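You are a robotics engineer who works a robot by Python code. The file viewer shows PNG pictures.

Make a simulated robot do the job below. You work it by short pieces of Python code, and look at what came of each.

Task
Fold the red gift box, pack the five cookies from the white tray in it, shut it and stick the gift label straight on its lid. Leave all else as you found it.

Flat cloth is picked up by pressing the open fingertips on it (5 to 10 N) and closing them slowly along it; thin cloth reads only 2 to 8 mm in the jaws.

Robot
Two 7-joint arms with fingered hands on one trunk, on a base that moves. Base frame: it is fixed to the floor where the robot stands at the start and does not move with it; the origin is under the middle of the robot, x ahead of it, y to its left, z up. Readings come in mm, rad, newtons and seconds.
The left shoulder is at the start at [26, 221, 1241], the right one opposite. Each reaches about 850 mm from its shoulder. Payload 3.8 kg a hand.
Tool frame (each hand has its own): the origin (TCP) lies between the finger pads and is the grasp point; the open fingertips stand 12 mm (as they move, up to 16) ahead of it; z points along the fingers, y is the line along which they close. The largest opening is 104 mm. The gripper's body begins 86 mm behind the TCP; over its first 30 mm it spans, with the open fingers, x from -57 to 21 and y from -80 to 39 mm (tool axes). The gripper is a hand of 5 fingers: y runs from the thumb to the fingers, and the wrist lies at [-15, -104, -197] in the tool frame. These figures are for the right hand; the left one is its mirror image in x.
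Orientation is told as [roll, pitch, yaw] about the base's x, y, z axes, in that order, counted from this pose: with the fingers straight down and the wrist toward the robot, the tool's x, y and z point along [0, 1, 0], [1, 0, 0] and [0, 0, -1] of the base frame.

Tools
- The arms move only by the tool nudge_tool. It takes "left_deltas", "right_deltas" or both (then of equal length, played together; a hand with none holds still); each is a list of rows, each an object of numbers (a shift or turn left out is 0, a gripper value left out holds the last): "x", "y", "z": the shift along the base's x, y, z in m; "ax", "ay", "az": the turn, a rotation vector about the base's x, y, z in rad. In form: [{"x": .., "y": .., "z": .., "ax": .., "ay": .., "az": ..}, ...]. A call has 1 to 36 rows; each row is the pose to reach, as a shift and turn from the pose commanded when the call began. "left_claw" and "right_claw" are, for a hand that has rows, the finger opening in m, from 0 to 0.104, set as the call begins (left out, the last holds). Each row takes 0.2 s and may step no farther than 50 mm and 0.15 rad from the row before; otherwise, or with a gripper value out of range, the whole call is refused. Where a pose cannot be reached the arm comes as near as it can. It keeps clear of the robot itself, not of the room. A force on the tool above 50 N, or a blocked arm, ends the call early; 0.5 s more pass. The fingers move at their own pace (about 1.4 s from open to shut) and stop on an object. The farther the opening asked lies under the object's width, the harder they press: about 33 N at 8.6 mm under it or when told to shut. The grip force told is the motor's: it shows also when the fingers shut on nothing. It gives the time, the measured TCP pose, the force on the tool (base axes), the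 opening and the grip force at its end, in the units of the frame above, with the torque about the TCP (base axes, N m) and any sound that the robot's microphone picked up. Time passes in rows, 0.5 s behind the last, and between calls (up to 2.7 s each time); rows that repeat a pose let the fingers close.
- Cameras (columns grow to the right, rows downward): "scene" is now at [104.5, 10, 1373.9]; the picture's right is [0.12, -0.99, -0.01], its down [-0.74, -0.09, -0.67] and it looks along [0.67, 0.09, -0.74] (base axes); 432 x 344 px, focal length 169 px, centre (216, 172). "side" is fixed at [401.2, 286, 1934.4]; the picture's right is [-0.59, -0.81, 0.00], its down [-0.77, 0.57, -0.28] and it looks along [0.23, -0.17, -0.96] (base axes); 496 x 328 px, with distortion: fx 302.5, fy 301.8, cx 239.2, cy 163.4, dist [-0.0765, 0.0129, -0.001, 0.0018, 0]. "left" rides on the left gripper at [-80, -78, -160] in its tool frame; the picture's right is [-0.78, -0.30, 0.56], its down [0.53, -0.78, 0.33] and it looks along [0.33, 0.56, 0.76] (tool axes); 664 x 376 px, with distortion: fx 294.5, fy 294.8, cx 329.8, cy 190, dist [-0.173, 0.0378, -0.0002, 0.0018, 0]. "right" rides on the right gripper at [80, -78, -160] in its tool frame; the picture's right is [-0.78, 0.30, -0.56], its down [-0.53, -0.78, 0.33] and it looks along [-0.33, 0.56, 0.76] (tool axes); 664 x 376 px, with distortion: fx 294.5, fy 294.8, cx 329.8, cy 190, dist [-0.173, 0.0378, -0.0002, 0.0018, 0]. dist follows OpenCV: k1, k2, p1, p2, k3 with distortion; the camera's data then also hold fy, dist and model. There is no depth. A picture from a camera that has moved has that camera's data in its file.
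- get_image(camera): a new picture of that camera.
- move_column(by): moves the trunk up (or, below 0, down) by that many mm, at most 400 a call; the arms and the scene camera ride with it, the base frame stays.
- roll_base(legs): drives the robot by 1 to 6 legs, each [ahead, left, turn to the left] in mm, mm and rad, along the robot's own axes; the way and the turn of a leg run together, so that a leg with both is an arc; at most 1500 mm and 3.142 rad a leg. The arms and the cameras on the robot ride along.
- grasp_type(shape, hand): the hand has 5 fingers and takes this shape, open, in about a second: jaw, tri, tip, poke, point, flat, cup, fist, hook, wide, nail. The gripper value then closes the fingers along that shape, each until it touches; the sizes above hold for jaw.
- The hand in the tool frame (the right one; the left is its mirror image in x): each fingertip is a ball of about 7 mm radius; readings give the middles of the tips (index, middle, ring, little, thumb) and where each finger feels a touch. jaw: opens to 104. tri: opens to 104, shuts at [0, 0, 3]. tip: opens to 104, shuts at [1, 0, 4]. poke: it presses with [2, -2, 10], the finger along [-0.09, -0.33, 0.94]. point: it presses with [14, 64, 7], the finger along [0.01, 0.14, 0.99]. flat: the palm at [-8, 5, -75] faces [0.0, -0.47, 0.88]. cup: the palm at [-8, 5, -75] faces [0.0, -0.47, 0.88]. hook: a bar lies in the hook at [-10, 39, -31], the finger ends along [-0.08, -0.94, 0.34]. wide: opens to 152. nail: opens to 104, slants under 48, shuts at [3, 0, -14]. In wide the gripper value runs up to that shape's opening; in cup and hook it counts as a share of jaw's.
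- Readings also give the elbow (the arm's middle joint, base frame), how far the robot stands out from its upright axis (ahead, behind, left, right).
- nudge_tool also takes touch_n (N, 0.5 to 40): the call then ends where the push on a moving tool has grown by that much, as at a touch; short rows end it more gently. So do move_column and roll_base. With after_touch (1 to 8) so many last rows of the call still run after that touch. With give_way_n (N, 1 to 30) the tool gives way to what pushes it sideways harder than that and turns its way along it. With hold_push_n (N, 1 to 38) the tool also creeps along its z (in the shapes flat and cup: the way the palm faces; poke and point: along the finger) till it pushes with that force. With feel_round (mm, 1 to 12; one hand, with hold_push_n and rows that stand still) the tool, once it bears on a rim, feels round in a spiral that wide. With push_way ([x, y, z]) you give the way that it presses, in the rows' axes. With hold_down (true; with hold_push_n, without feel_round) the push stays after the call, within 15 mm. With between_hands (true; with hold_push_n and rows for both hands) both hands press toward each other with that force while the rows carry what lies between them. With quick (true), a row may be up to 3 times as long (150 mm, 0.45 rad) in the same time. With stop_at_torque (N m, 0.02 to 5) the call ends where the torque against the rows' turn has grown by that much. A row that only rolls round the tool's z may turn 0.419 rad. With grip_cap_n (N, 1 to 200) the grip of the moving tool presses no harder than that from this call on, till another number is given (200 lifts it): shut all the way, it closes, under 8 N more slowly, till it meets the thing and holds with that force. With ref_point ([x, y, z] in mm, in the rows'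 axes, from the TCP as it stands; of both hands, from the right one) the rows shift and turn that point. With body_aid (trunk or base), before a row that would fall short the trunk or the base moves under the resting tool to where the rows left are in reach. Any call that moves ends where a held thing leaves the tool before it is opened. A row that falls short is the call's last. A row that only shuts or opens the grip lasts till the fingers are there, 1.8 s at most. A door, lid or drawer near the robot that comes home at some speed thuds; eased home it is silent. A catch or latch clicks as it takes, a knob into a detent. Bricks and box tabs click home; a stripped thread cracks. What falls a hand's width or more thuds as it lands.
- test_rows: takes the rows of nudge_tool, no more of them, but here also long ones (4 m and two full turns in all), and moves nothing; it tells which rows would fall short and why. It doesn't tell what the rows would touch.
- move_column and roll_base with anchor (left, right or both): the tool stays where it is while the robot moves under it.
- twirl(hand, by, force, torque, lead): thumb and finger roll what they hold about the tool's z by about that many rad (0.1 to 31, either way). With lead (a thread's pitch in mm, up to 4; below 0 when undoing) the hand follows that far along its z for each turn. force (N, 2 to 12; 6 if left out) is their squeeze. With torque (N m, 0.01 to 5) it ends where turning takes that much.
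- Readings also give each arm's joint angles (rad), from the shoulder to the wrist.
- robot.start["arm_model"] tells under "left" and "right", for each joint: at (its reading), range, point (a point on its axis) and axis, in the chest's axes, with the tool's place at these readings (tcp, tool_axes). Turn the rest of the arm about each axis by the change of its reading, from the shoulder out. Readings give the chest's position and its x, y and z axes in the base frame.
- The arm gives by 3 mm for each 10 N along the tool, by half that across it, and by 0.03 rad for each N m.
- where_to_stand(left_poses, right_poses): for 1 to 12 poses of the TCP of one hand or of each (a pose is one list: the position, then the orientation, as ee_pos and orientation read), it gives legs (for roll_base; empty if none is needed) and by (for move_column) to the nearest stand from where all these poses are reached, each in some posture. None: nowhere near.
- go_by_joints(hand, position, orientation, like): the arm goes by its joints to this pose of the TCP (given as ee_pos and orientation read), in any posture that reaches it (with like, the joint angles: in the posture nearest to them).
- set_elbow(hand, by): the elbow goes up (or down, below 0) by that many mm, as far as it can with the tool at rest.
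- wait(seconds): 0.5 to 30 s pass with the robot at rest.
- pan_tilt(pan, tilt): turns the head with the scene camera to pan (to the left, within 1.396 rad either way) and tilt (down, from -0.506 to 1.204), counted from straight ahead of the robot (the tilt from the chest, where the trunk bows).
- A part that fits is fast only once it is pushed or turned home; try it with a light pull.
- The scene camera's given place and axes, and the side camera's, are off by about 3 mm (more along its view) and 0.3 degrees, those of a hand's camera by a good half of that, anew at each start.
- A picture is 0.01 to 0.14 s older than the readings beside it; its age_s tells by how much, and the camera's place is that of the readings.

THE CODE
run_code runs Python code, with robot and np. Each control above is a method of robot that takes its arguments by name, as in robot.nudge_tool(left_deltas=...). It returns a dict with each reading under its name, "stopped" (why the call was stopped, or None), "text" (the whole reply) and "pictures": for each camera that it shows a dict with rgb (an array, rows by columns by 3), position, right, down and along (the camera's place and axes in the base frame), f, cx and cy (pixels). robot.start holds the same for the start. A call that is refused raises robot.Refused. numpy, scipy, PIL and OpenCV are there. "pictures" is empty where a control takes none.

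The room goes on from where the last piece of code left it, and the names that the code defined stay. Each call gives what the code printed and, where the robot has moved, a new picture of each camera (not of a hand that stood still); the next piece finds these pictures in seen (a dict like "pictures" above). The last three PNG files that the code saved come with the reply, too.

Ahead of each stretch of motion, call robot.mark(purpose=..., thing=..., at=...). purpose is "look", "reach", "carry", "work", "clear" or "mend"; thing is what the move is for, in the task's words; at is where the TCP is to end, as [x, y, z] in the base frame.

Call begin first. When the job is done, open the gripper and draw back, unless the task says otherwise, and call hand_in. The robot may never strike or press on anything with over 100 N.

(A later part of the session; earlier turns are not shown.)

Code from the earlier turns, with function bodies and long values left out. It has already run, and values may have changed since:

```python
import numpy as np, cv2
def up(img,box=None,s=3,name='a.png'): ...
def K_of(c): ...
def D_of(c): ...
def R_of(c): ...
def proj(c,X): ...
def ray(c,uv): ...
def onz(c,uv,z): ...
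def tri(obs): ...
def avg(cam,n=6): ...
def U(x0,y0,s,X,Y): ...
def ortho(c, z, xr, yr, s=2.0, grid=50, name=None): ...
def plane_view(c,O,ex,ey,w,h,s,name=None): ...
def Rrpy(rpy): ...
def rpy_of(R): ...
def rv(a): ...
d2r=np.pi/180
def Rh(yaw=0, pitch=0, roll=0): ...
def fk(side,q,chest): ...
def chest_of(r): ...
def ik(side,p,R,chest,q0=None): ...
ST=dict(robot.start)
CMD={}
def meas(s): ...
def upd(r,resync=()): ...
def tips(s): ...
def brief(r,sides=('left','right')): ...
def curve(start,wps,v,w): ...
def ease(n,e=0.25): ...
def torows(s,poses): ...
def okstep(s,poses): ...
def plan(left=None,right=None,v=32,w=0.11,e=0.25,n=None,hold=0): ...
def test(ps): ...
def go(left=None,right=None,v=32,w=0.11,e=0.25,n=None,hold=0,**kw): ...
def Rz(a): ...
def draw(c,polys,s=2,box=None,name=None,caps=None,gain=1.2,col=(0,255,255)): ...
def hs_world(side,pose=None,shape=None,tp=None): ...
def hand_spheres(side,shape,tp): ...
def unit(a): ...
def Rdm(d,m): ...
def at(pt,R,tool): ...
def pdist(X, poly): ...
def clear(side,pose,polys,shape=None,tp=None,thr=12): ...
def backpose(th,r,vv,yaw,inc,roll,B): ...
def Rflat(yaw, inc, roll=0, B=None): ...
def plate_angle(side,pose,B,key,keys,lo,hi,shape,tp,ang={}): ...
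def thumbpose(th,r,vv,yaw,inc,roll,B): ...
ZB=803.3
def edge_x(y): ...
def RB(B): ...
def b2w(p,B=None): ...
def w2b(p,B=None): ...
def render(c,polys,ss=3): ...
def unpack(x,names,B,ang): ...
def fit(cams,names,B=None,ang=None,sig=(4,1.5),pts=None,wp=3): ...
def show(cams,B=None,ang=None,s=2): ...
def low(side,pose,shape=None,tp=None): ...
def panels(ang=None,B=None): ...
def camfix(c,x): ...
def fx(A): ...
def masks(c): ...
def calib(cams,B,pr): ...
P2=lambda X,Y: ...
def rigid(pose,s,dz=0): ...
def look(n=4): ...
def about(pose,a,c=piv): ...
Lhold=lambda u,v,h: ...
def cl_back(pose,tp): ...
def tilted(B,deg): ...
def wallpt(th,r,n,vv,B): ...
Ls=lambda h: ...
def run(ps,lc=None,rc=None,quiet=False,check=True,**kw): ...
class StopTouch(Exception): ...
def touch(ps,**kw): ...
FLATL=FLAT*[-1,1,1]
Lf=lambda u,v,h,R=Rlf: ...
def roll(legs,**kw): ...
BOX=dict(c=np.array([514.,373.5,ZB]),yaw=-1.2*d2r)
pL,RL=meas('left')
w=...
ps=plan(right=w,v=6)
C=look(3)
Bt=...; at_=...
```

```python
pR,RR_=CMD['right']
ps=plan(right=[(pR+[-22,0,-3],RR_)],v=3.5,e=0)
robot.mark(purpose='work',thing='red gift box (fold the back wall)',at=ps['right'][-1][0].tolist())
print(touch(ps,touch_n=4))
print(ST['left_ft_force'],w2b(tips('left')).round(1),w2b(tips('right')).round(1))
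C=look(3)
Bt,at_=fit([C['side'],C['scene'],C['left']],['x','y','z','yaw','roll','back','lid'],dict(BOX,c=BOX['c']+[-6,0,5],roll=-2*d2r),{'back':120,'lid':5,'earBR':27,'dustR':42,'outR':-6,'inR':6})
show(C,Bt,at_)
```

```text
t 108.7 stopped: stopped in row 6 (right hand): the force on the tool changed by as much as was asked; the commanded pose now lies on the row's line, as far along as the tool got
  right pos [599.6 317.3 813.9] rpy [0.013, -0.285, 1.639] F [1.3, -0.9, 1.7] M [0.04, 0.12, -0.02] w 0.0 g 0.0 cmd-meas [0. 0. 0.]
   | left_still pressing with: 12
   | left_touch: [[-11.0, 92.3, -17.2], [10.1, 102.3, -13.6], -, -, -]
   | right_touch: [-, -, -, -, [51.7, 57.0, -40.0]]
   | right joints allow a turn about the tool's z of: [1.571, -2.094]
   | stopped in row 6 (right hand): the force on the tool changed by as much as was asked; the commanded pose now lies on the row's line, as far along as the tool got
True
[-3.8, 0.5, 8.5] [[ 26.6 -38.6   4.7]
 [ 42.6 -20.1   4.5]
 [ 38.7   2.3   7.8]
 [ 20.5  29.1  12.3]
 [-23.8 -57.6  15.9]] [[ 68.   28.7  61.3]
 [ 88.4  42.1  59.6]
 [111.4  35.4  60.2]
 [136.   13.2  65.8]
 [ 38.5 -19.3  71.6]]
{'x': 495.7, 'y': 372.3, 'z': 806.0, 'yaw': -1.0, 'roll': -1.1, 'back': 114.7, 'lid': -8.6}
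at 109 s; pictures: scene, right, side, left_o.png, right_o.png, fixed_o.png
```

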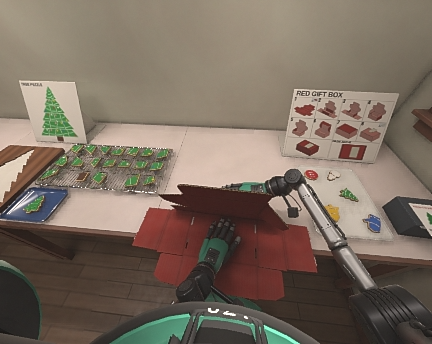

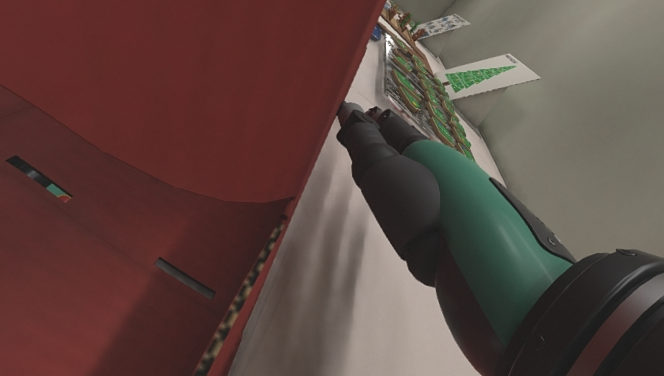

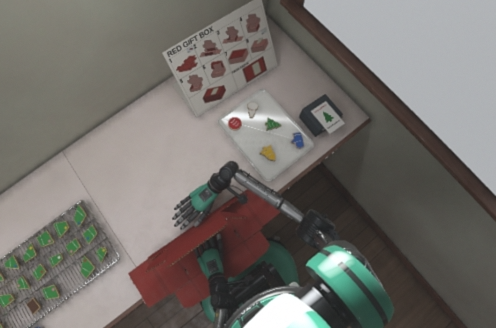

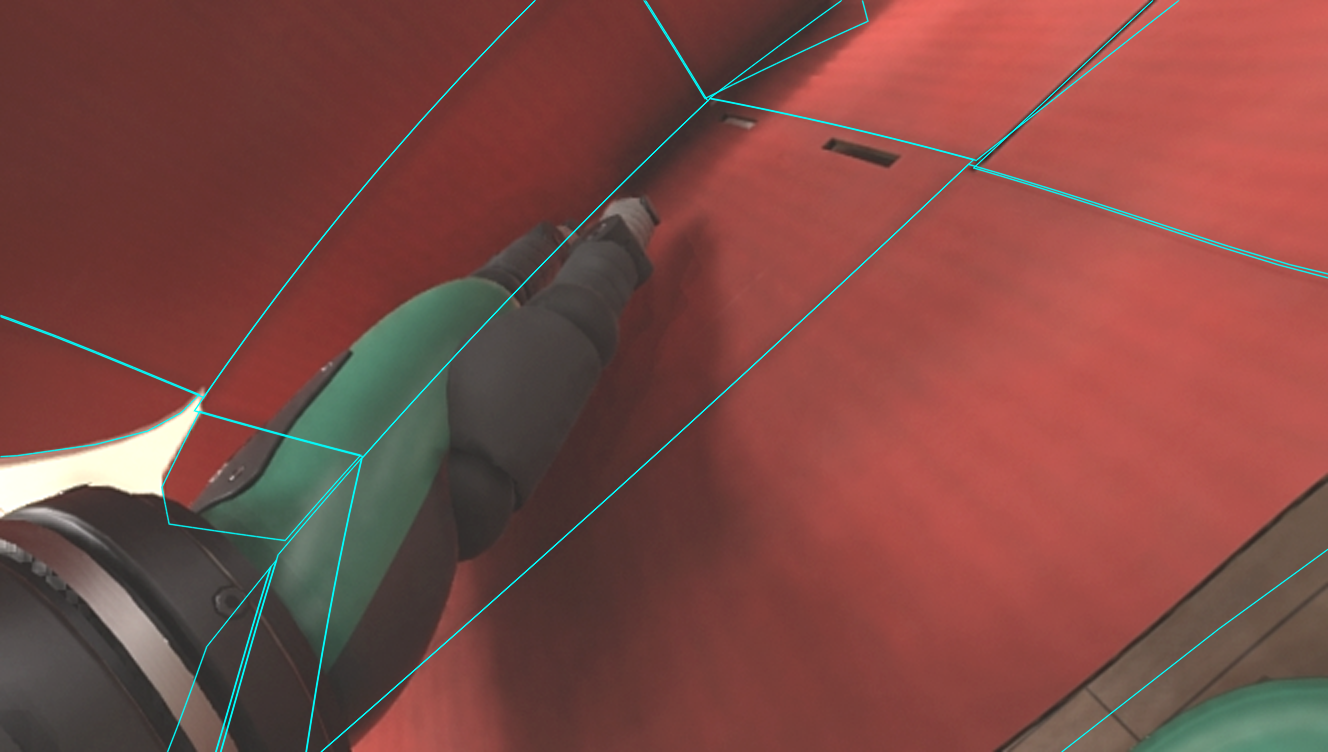

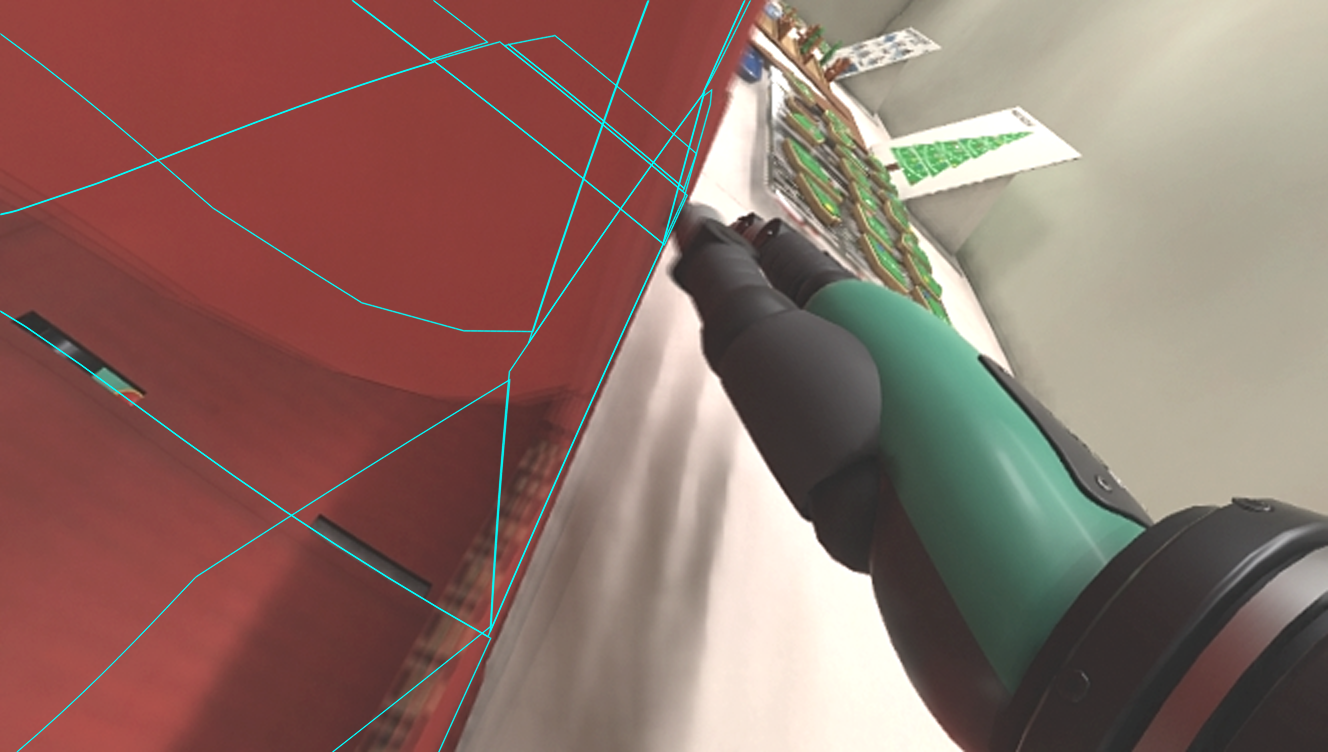

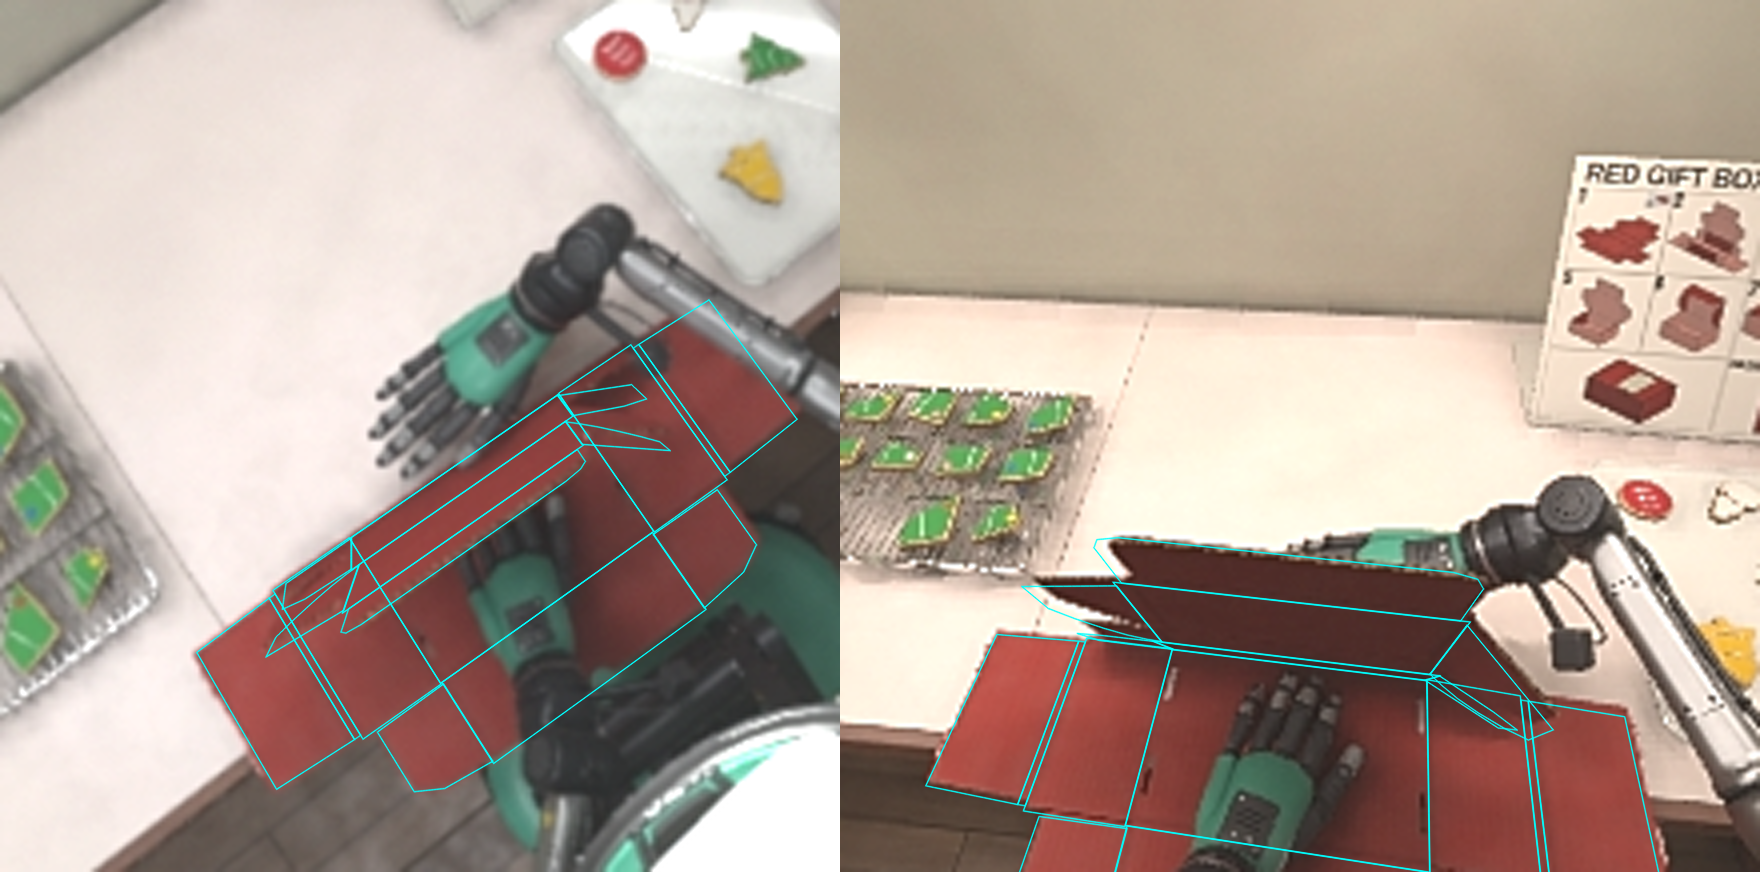

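```python
C=look(4)
Bt,at_=fit([C['side'],C['scene'],C['left']],['x','y','z','yaw','back','lid'],dict(BOX,c=np.array([497.,373,ZB])),{'back':112,'lid':3,'earBR':6,'dustR':42})
show(C,Bt,at_)
r=robot.get_image(camera='right');print([k for k in r.keys()]);print(r['text'][:1500])
```

```text
{'x': 499.3, 'y': 372.3, 'z': 802.8, 'yaw': -0.4, 'back': 109.7, 'lid': -1.3}
['stopped', 'text', 'taken', 'pictures']
taken
at 109 s; pictures: left_o.png, right_o.png, fixed_o.png
```

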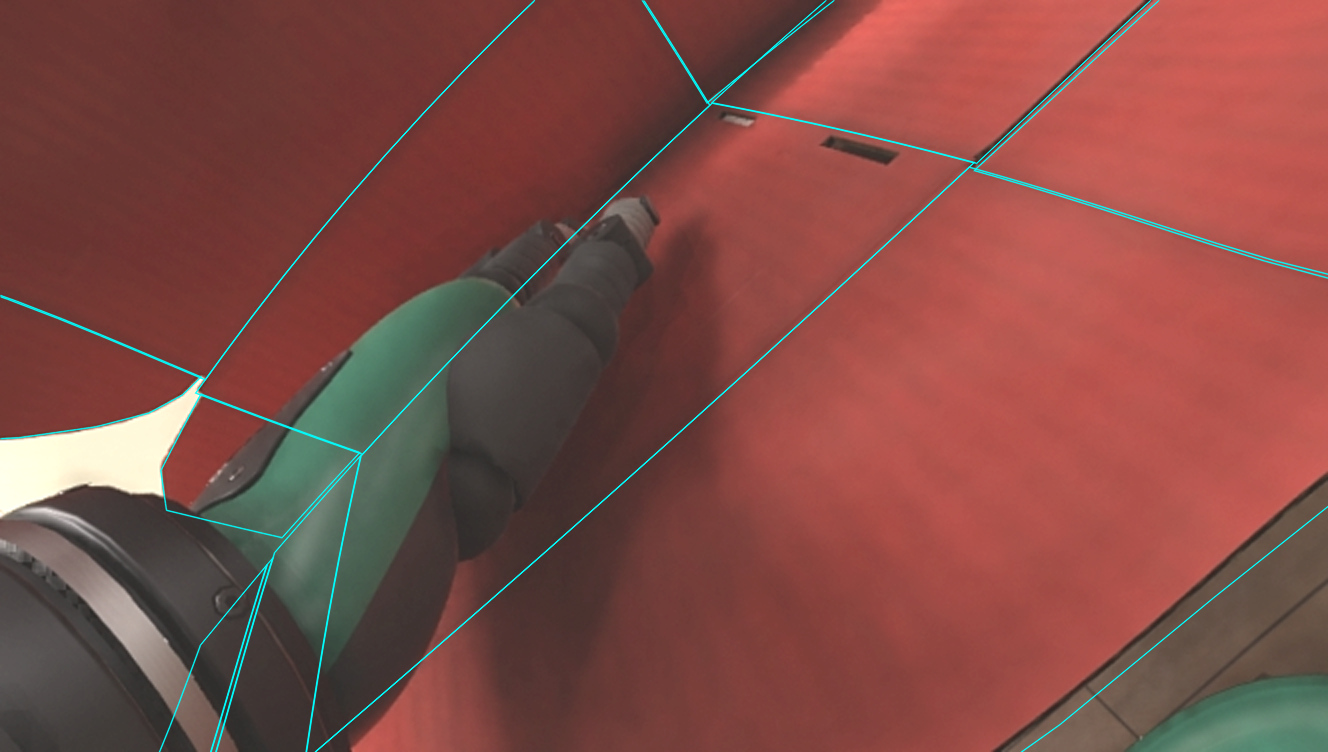

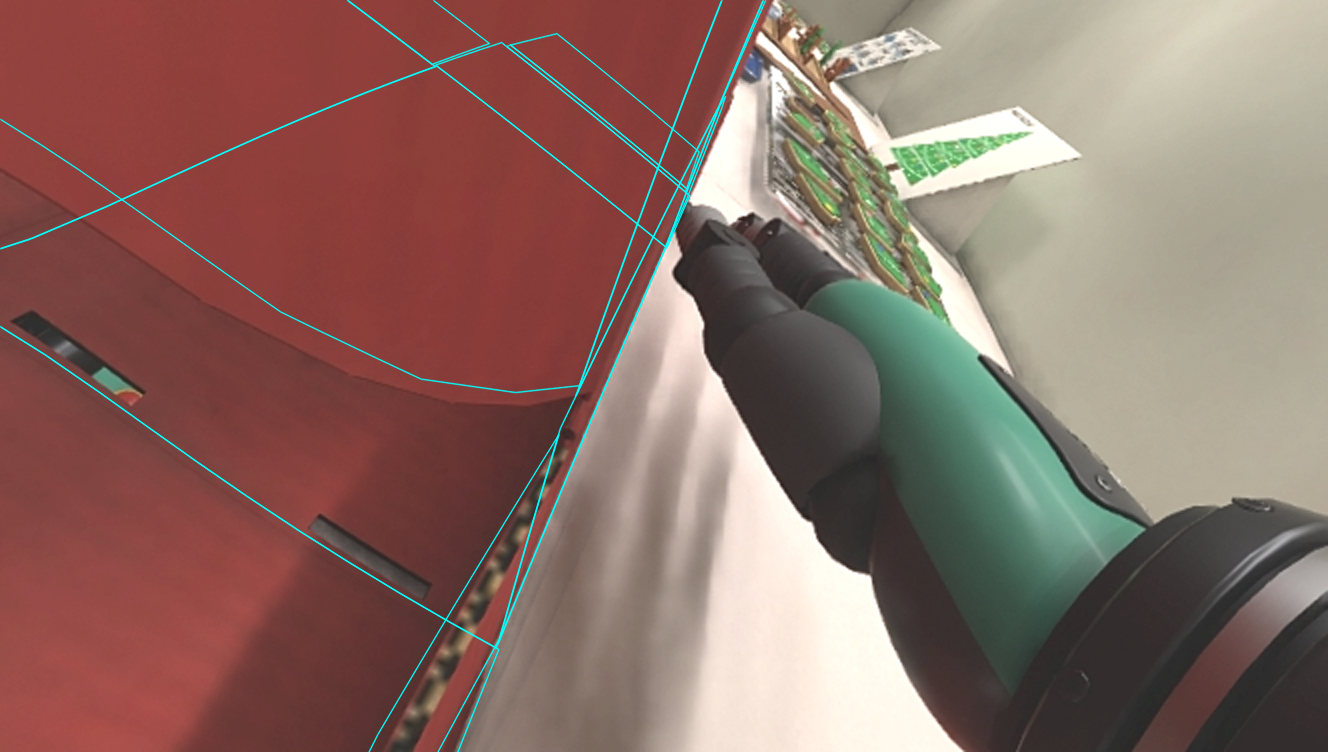

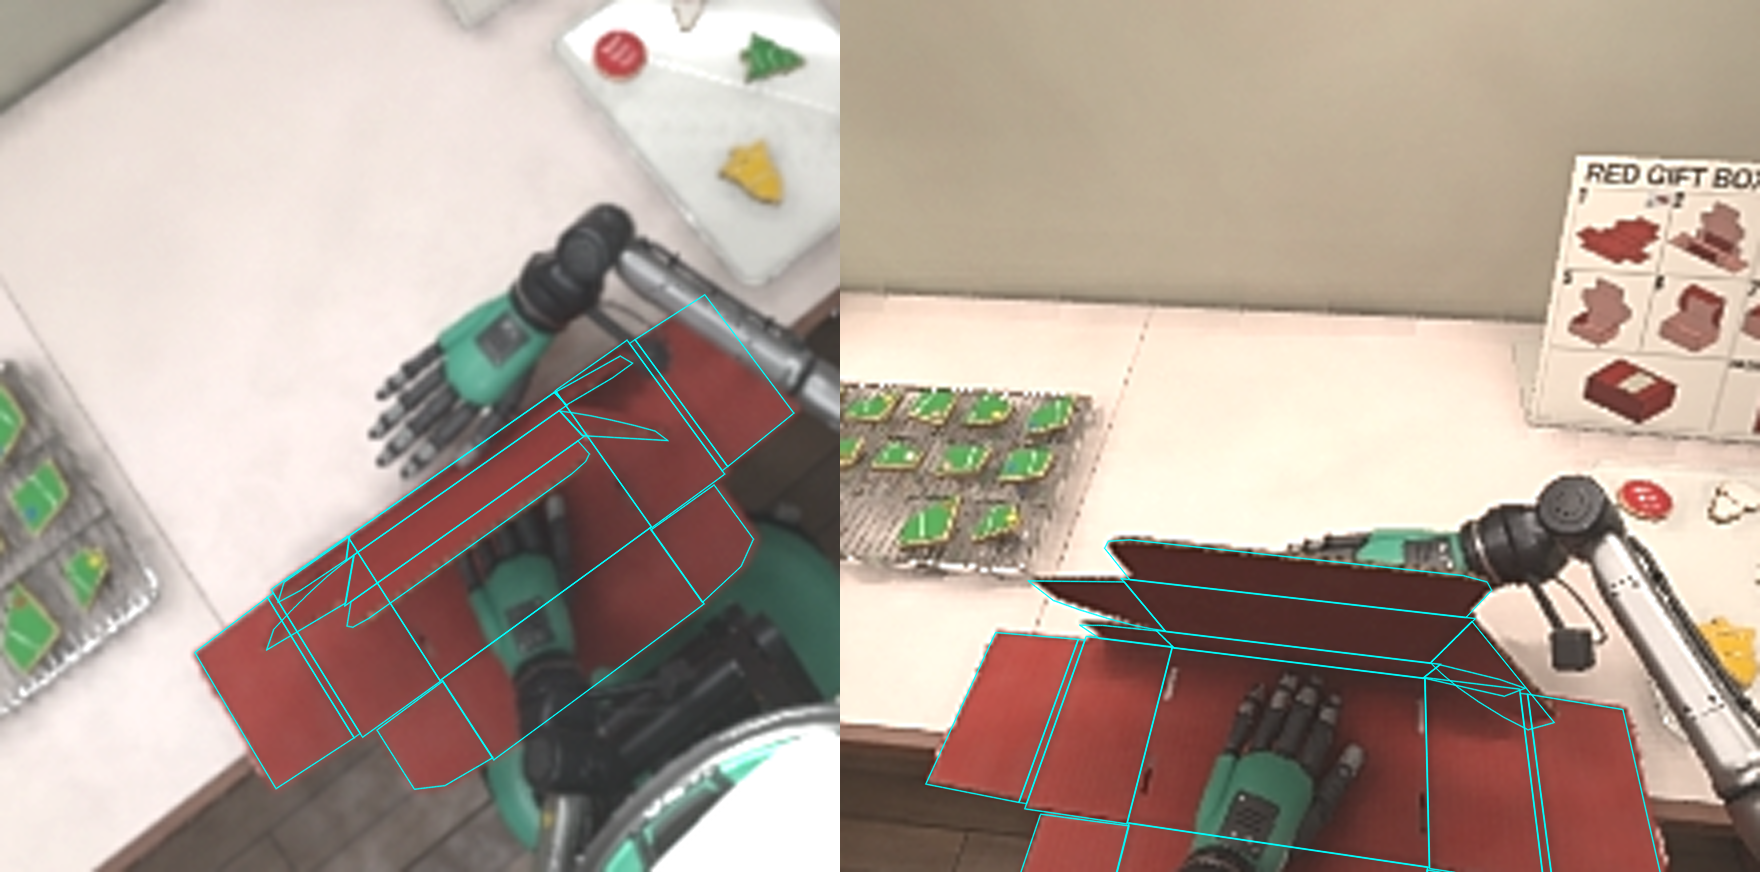

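```python
r=robot.wait(seconds=0.5);upd(r);brief(r)
BOX=dict(c=np.array([499.5,372.5,ZB]),yaw=-0.6*d2r)
print(w2b(tips('left')).round(1),w2b(tips('right')).round(1))
```

```text
t 109.9 stopped: None
  left pos [463.1 366.5 753.9] rpy [0.0, -0.334, -0.253] F [-2.7, -0.6, 8.8] M [-0.13, -1.02, -0.06] w 0.2 g 0.1 cmd-meas [ 1.5 -0.1 -1.8]
  right pos [600.  317.2 812.5] rpy [0.005, -0.287, 1.649] F [2.4, -0.2, 1.3] M [0.05, 0.17, -0.13] w 0.0 g 0.1 cmd-meas [-0.4  0.1  1.4]
   | left_mean force: [-3.64, -0.08, 8.38]
   | left_still pressing with: 12
   | left_touch: [[-11.4, 95.9, -19.0], [11.1, 105.0, -15.8], [31.7, 96.1, -19.5], -, -]
   | right_mean force: [1.83, -0.14, 0.98]
   | right_touch: [-, -, -, -, [39.1, 61.8, -38.8]]
[[ 42.6 -38.    5.9]
 [ 56.8 -17.8   3.8]
 [ 54.4   3.5   5.4]
 [ 35.   31.3   9.6]
 [-10.2 -55.   13. ]] [[ 82.2  28.8  60. ]
 [102.6  42.1  58.5]
 [125.6  35.4  59.2]
 [150.1  13.   65. ]
 [ 64.6 -13.8  70.8]]
at 110 s; pictures: scene, left, side
```

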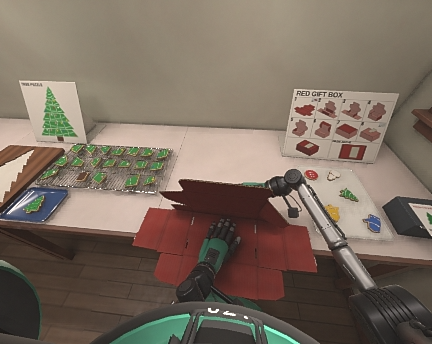

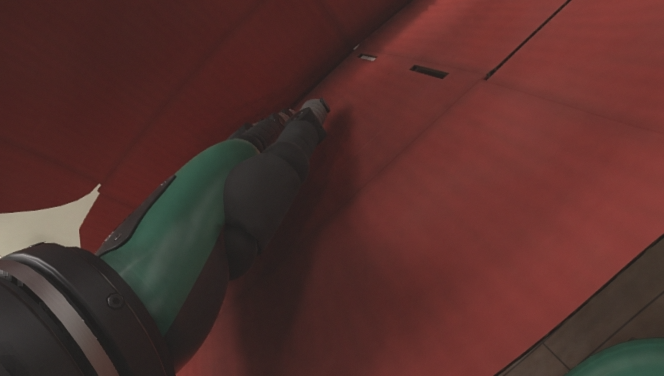

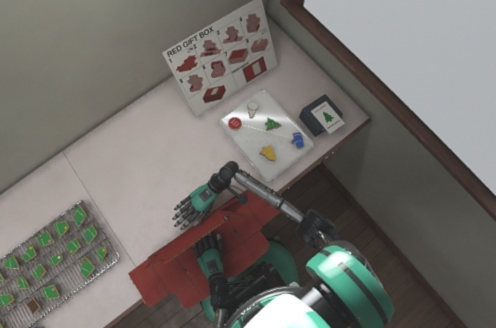

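```python
CMD['right']=meas('right')
w=[thumbpose(122,73,-17,95,12,0,BOX),thumbpose(136,72,-17,95,12,0,BOX)]
ps=plan(right=w,v=5,e=0.15)
robot.mark(purpose='work',thing='red gift box (fold the back wall)',at=w[-1][0].tolist())
print(touch(ps,touch_n=5))
print(ST['left_ft_force'],w2b(tips('left')).round(1),w2b(tips('right')).round(1))
C=look(3)
Bt,at_=fit([C['side'],C['scene'],C['left']],['x','y','z','yaw','back','lid'],BOX,{'back':130,'lid':4,'earBR':3,'dustR':42})
show(C,Bt,at_)
```

```text
t 111.8 stopped: None
  right pos [574.7 317.3 798.2] rpy [0.001, -0.279, 1.647] F [1.3, 0.7, 2.1] M [0.05, 0.16, -0.08] w 0.0 g 0.1 cmd-meas [-0.44 -0.    0.14]
   | left_still pressing with: 12
   | left_touch: [[-12.6, 95.2, -21.6], [11.0, 106.1, -16.4], [33.7, 96.8, -20.7], -, -]
   | right_touch: [-, -, -, -, [39.6, 62.4, -39.6]]
   | right joints allow a turn about the tool's z of: [1.396, -2.269]
False
[-4.0, 0.6, 11.1] [[ 43.3 -40.3   4.4]
 [ 58.  -21.6   4. ]
 [ 54.9   2.6   5.3]
 [ 35.9  29.    7.8]
 [ -9.6 -57.2  11.2]] [[ 56.9  29.1  45. ]
 [ 77.4  42.3  43.5]
 [100.3  35.5  44.4]
 [124.7  13.1  50.4]
 [ 39.1 -13.4  56. ]]
{'x': 500.8, 'y': 372.7, 'z': 794.8, 'yaw': 0.1, 'back': 123.1, 'lid': 26.6}
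at 112 s; pictures: scene, right, side, left_o.png, right_o.png, fixed_o.png
```

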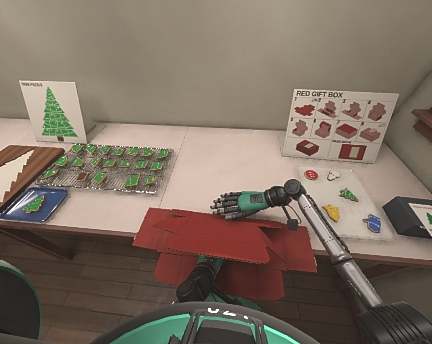

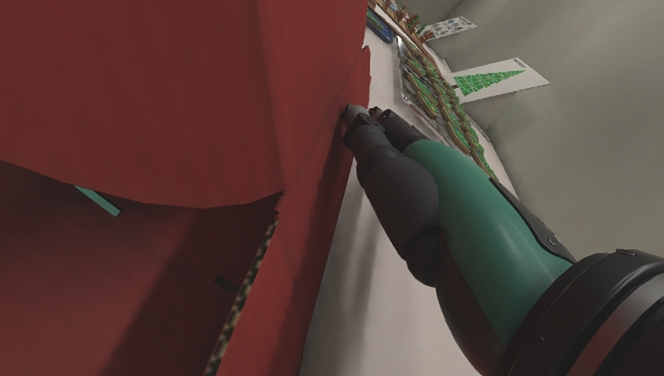

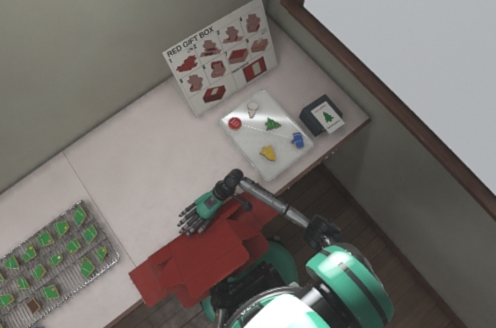

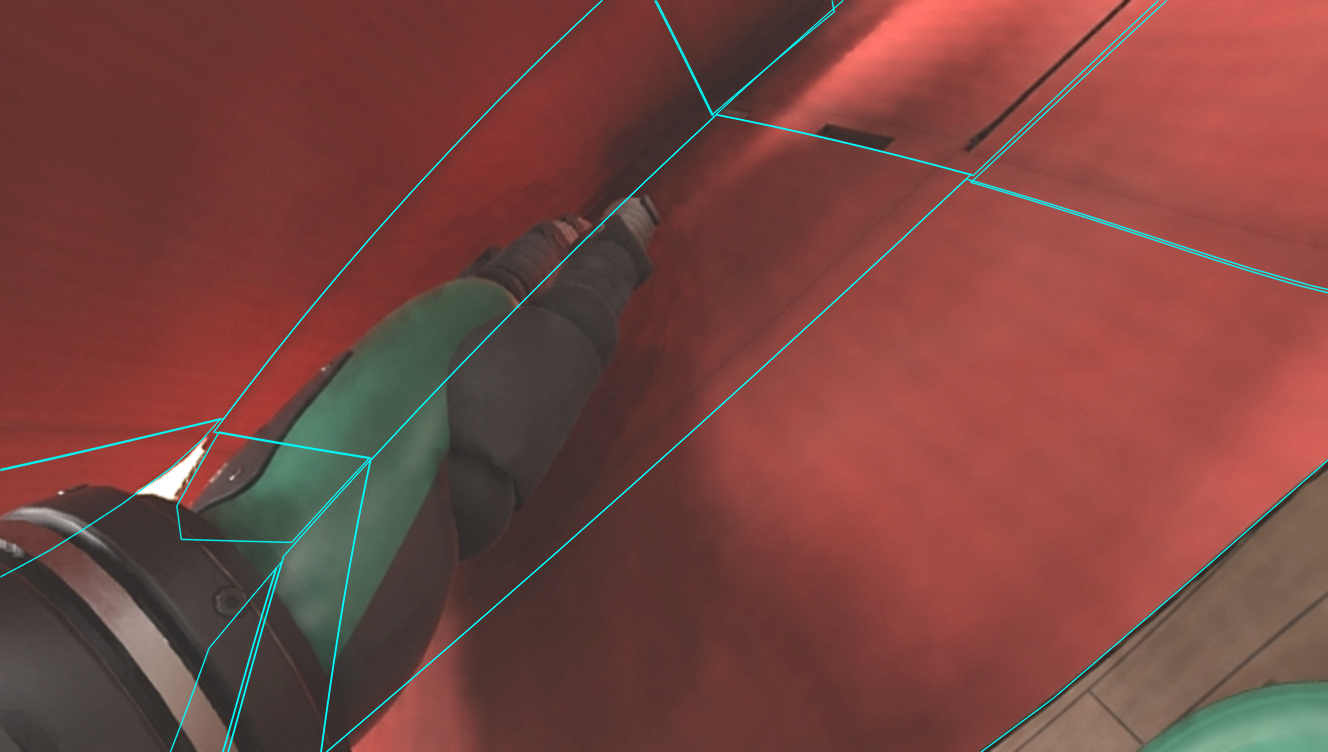

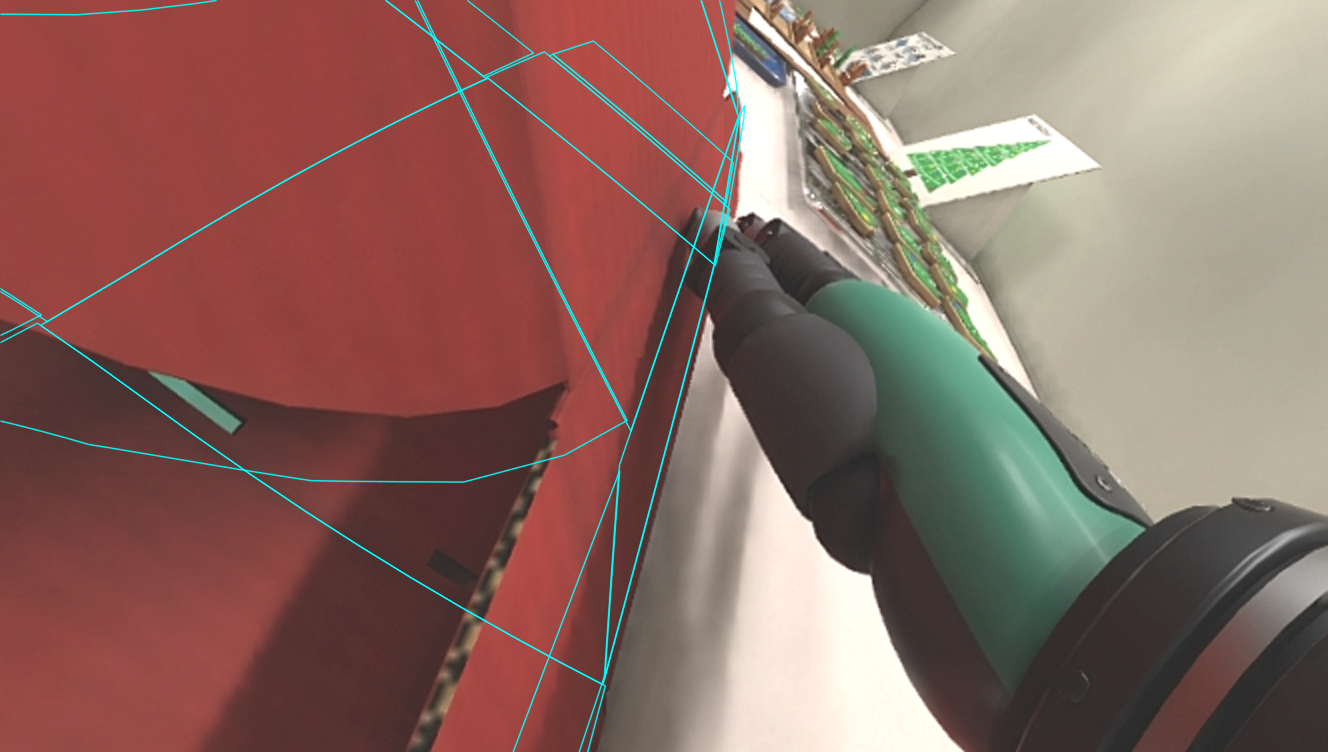

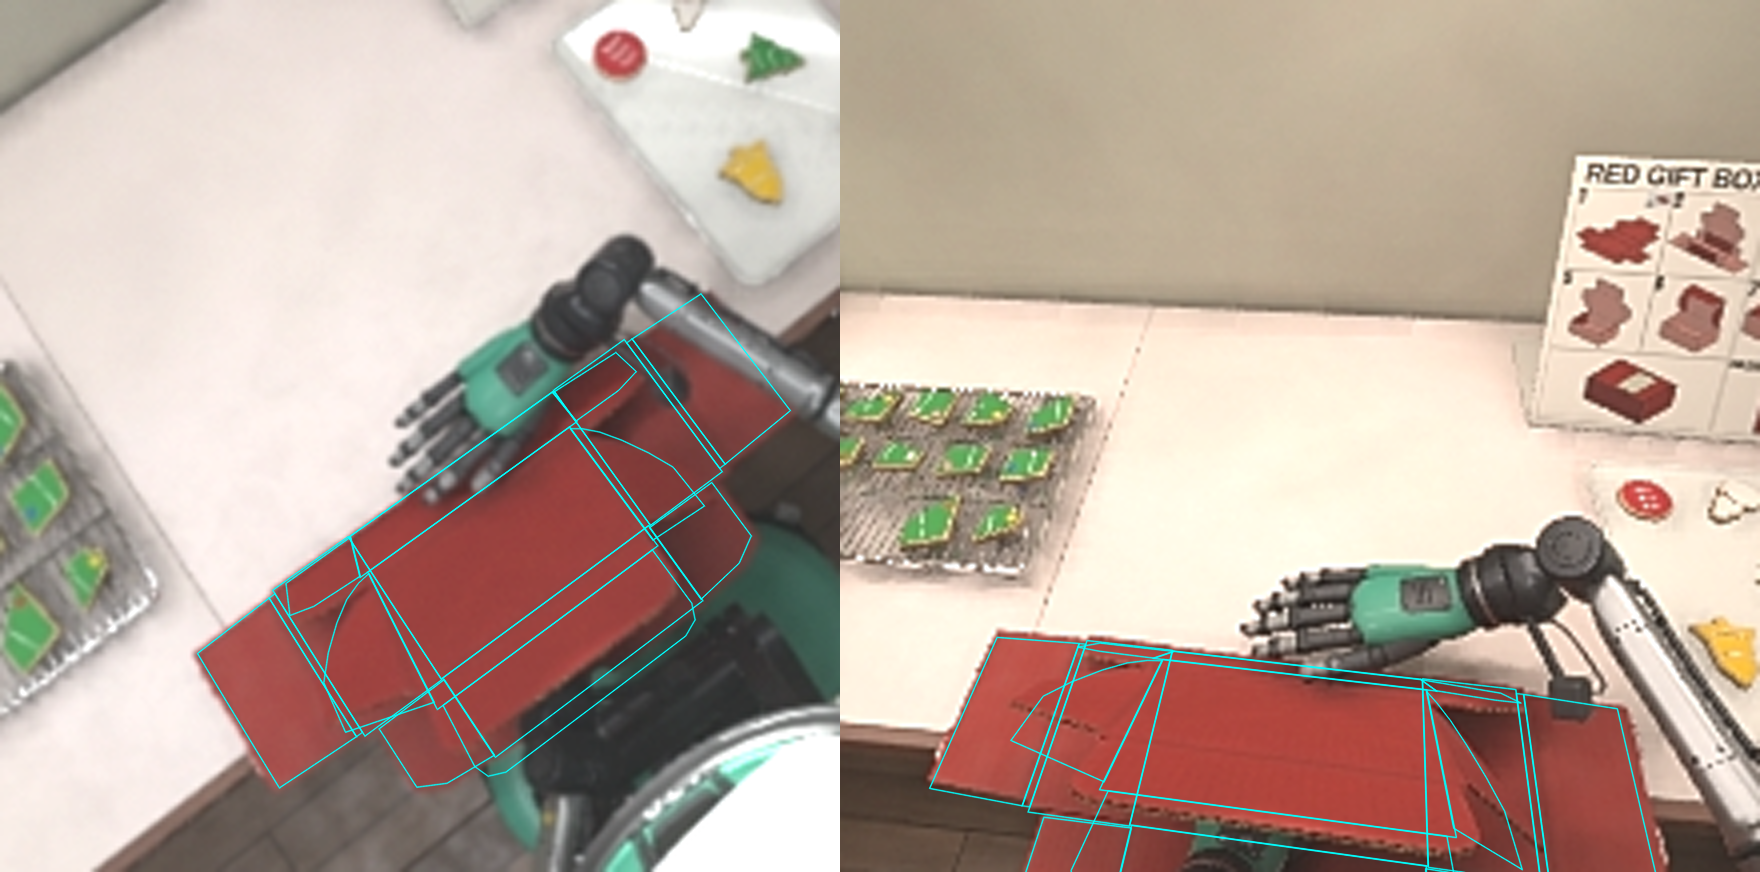

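```python
r=robot.wait(seconds=1.0);upd(r);brief(r)
print(w2b(tips('right')).round(1))
pL,RL=meas('left');CMD['left']=(pL,RL)
for th in (132,):
  pl=panels({'back':th,'lid':8,'earBR':3,'dustR':42},BOX);pl={k:v for k,v in pl.items() if k in('back','lid','tuck','dustL','earBL','dustR')}
  for dx,dy,dz in((0,0,0),(-8,10,12),(-14,60,14),(-14,150,14),(-14,220,14),(-14,290,14)):
    print(dy,clear('left',(pL+[dx,dy,dz],RL),pl,'flat',FLATL))
```

```text
t 112.8 stopped: None
  left pos [464.  366.  753.5] rpy [0.001, -0.347, -0.254] F [-2.3, 0.2, 13.0] M [-0.18, -1.27, -0.07] w 0.2 g 0.1 cmd-meas [ 0.6  0.4 -1.4]
  right pos [575.  317.1 798.3] rpy [0.0, -0.282, 1.649] F [1.2, 1.0, 0.7] M [0.04, 0.17, -0.08] w 0.0 g 0.1 cmd-meas [-0.74  0.2   0.04]
   | left_mean force: [-2.45, 0.2, 12.29]
   | left_still pressing with: 12
   | left_touch: [[-11.8, 94.7, -19.0], [10.2, 105.6, -16.5], [33.5, 95.3, -19.0], -, -]
   | right_mean force: [1.22, 0.35, 1.6]
   | right_touch: [-, -, -, -, [39.6, 62.1, -38.9]]
[[ 57.   28.7  45.3]
 [ 77.5  42.   43.9]
 [100.4  35.2  44.8]
 [124.9  12.9  50.7]
 [ 39.3 -13.8  56.2]]
0 {'back': (4.7, 24)}
10 {'back': (2.7, 24)}
60 {'back': (6.2, 24)}
150 {'earBL': (6.9, 24)}
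220 {'earBL': (11.8, 24)}
290 {}
at 113 s; pictures: scene, side
```

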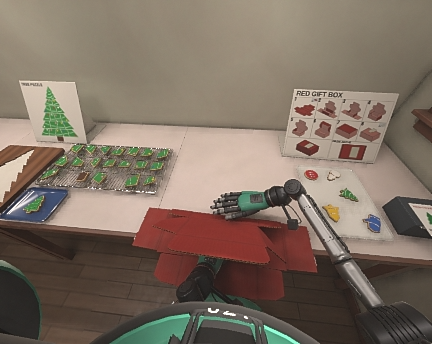

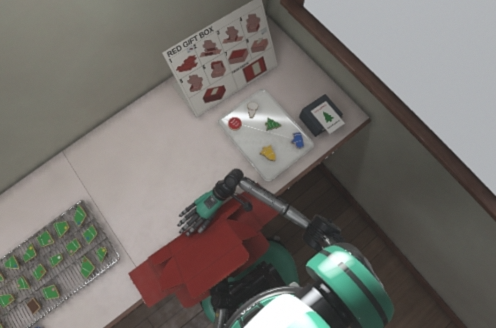

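```python
w=[thumbpose(143.5,70,-17,95,12,0,BOX)]
robot.mark(purpose='work',thing='red gift box (crease the back wall)',at=w[-1][0].tolist())
r=run(plan(right=w,v=4,e=0.2,hold=2))
print(ST['left_ft_force'],w2b(tips('right'))[4].round(1))
w=[thumbpose(120,71,-22,95,12,0,BOX),thumbpose(95,70,-35,95,12,0,BOX),thumbpose(72,68,-70,95,12,0,BOX)]
robot.mark(purpose='clear',thing='red gift box (back wall)',at=w[-1][0].tolist())
r=run(plan(right=w,v=11))
C=look(3)
Bt,at_=fit([C['side'],C['scene'],C['left']],['x','y','z','yaw','back','lid'],BOX,{'back':88,'lid':0,'earBR':20,'dustR':42})
show(C,Bt,at_);print(w2b(tips('right'),Bt)[4].round(1))
```

```text
t 114.4 stopped: None
  right pos [569.5 318.  792.9] rpy [0.003, -0.287, 1.647] F [3.7, -1.3, 4.3] M [0.26, 0.34, -0.09] w 0.0 g 0.0 cmd-meas [-0.56 -0.65 -2.22]
   | left_mean force: [-2.4, 0.48, 13.06]
   | left_still pressing with: 12
   | left_touch: [[-12.4, 94.3, -19.1], [12.2, 107.0, -14.8], [32.8, 95.0, -17.8], -, -]
   | right_mean force: [3.49, -1.34, 4.63]
   | right_touch: [-, -, -, -, [37.7, 61.9, -40.1]]
   | right joints allow a turn about the tool's z of: [1.396, -2.269]
[-3.5, 0.7, 12.9] [ 33.8 -13.6  53. ]
t 117.3 stopped: None
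  right pos [649.8 265.1 805.7] rpy [-0.003, -0.279, 1.652] F [0.4, -0.3, 0.1] M [0.03, 0.0, 0.02] w 0.0 g 0.1 cmd-meas [-1.11 -1.58 -1.44]
   | left_still pressing with: 12
   | left_touch: [[-12.1, 94.8, -19.5], [10.6, 105.2, -15.3], [32.8, 96.2, -18.8], -, -]
   | right joints allow a turn about the tool's z of: [1.92, -1.571]
{'x': 500.6, 'y': 370.1, 'z': 801.9, 'yaw': -0.2, 'back': 75.9, 'lid': -2.4}
[106.2 -66.2  64.4]
at 117 s; pictures: scene, right, side, left_o.png, right_o.png, fixed_o.png
```

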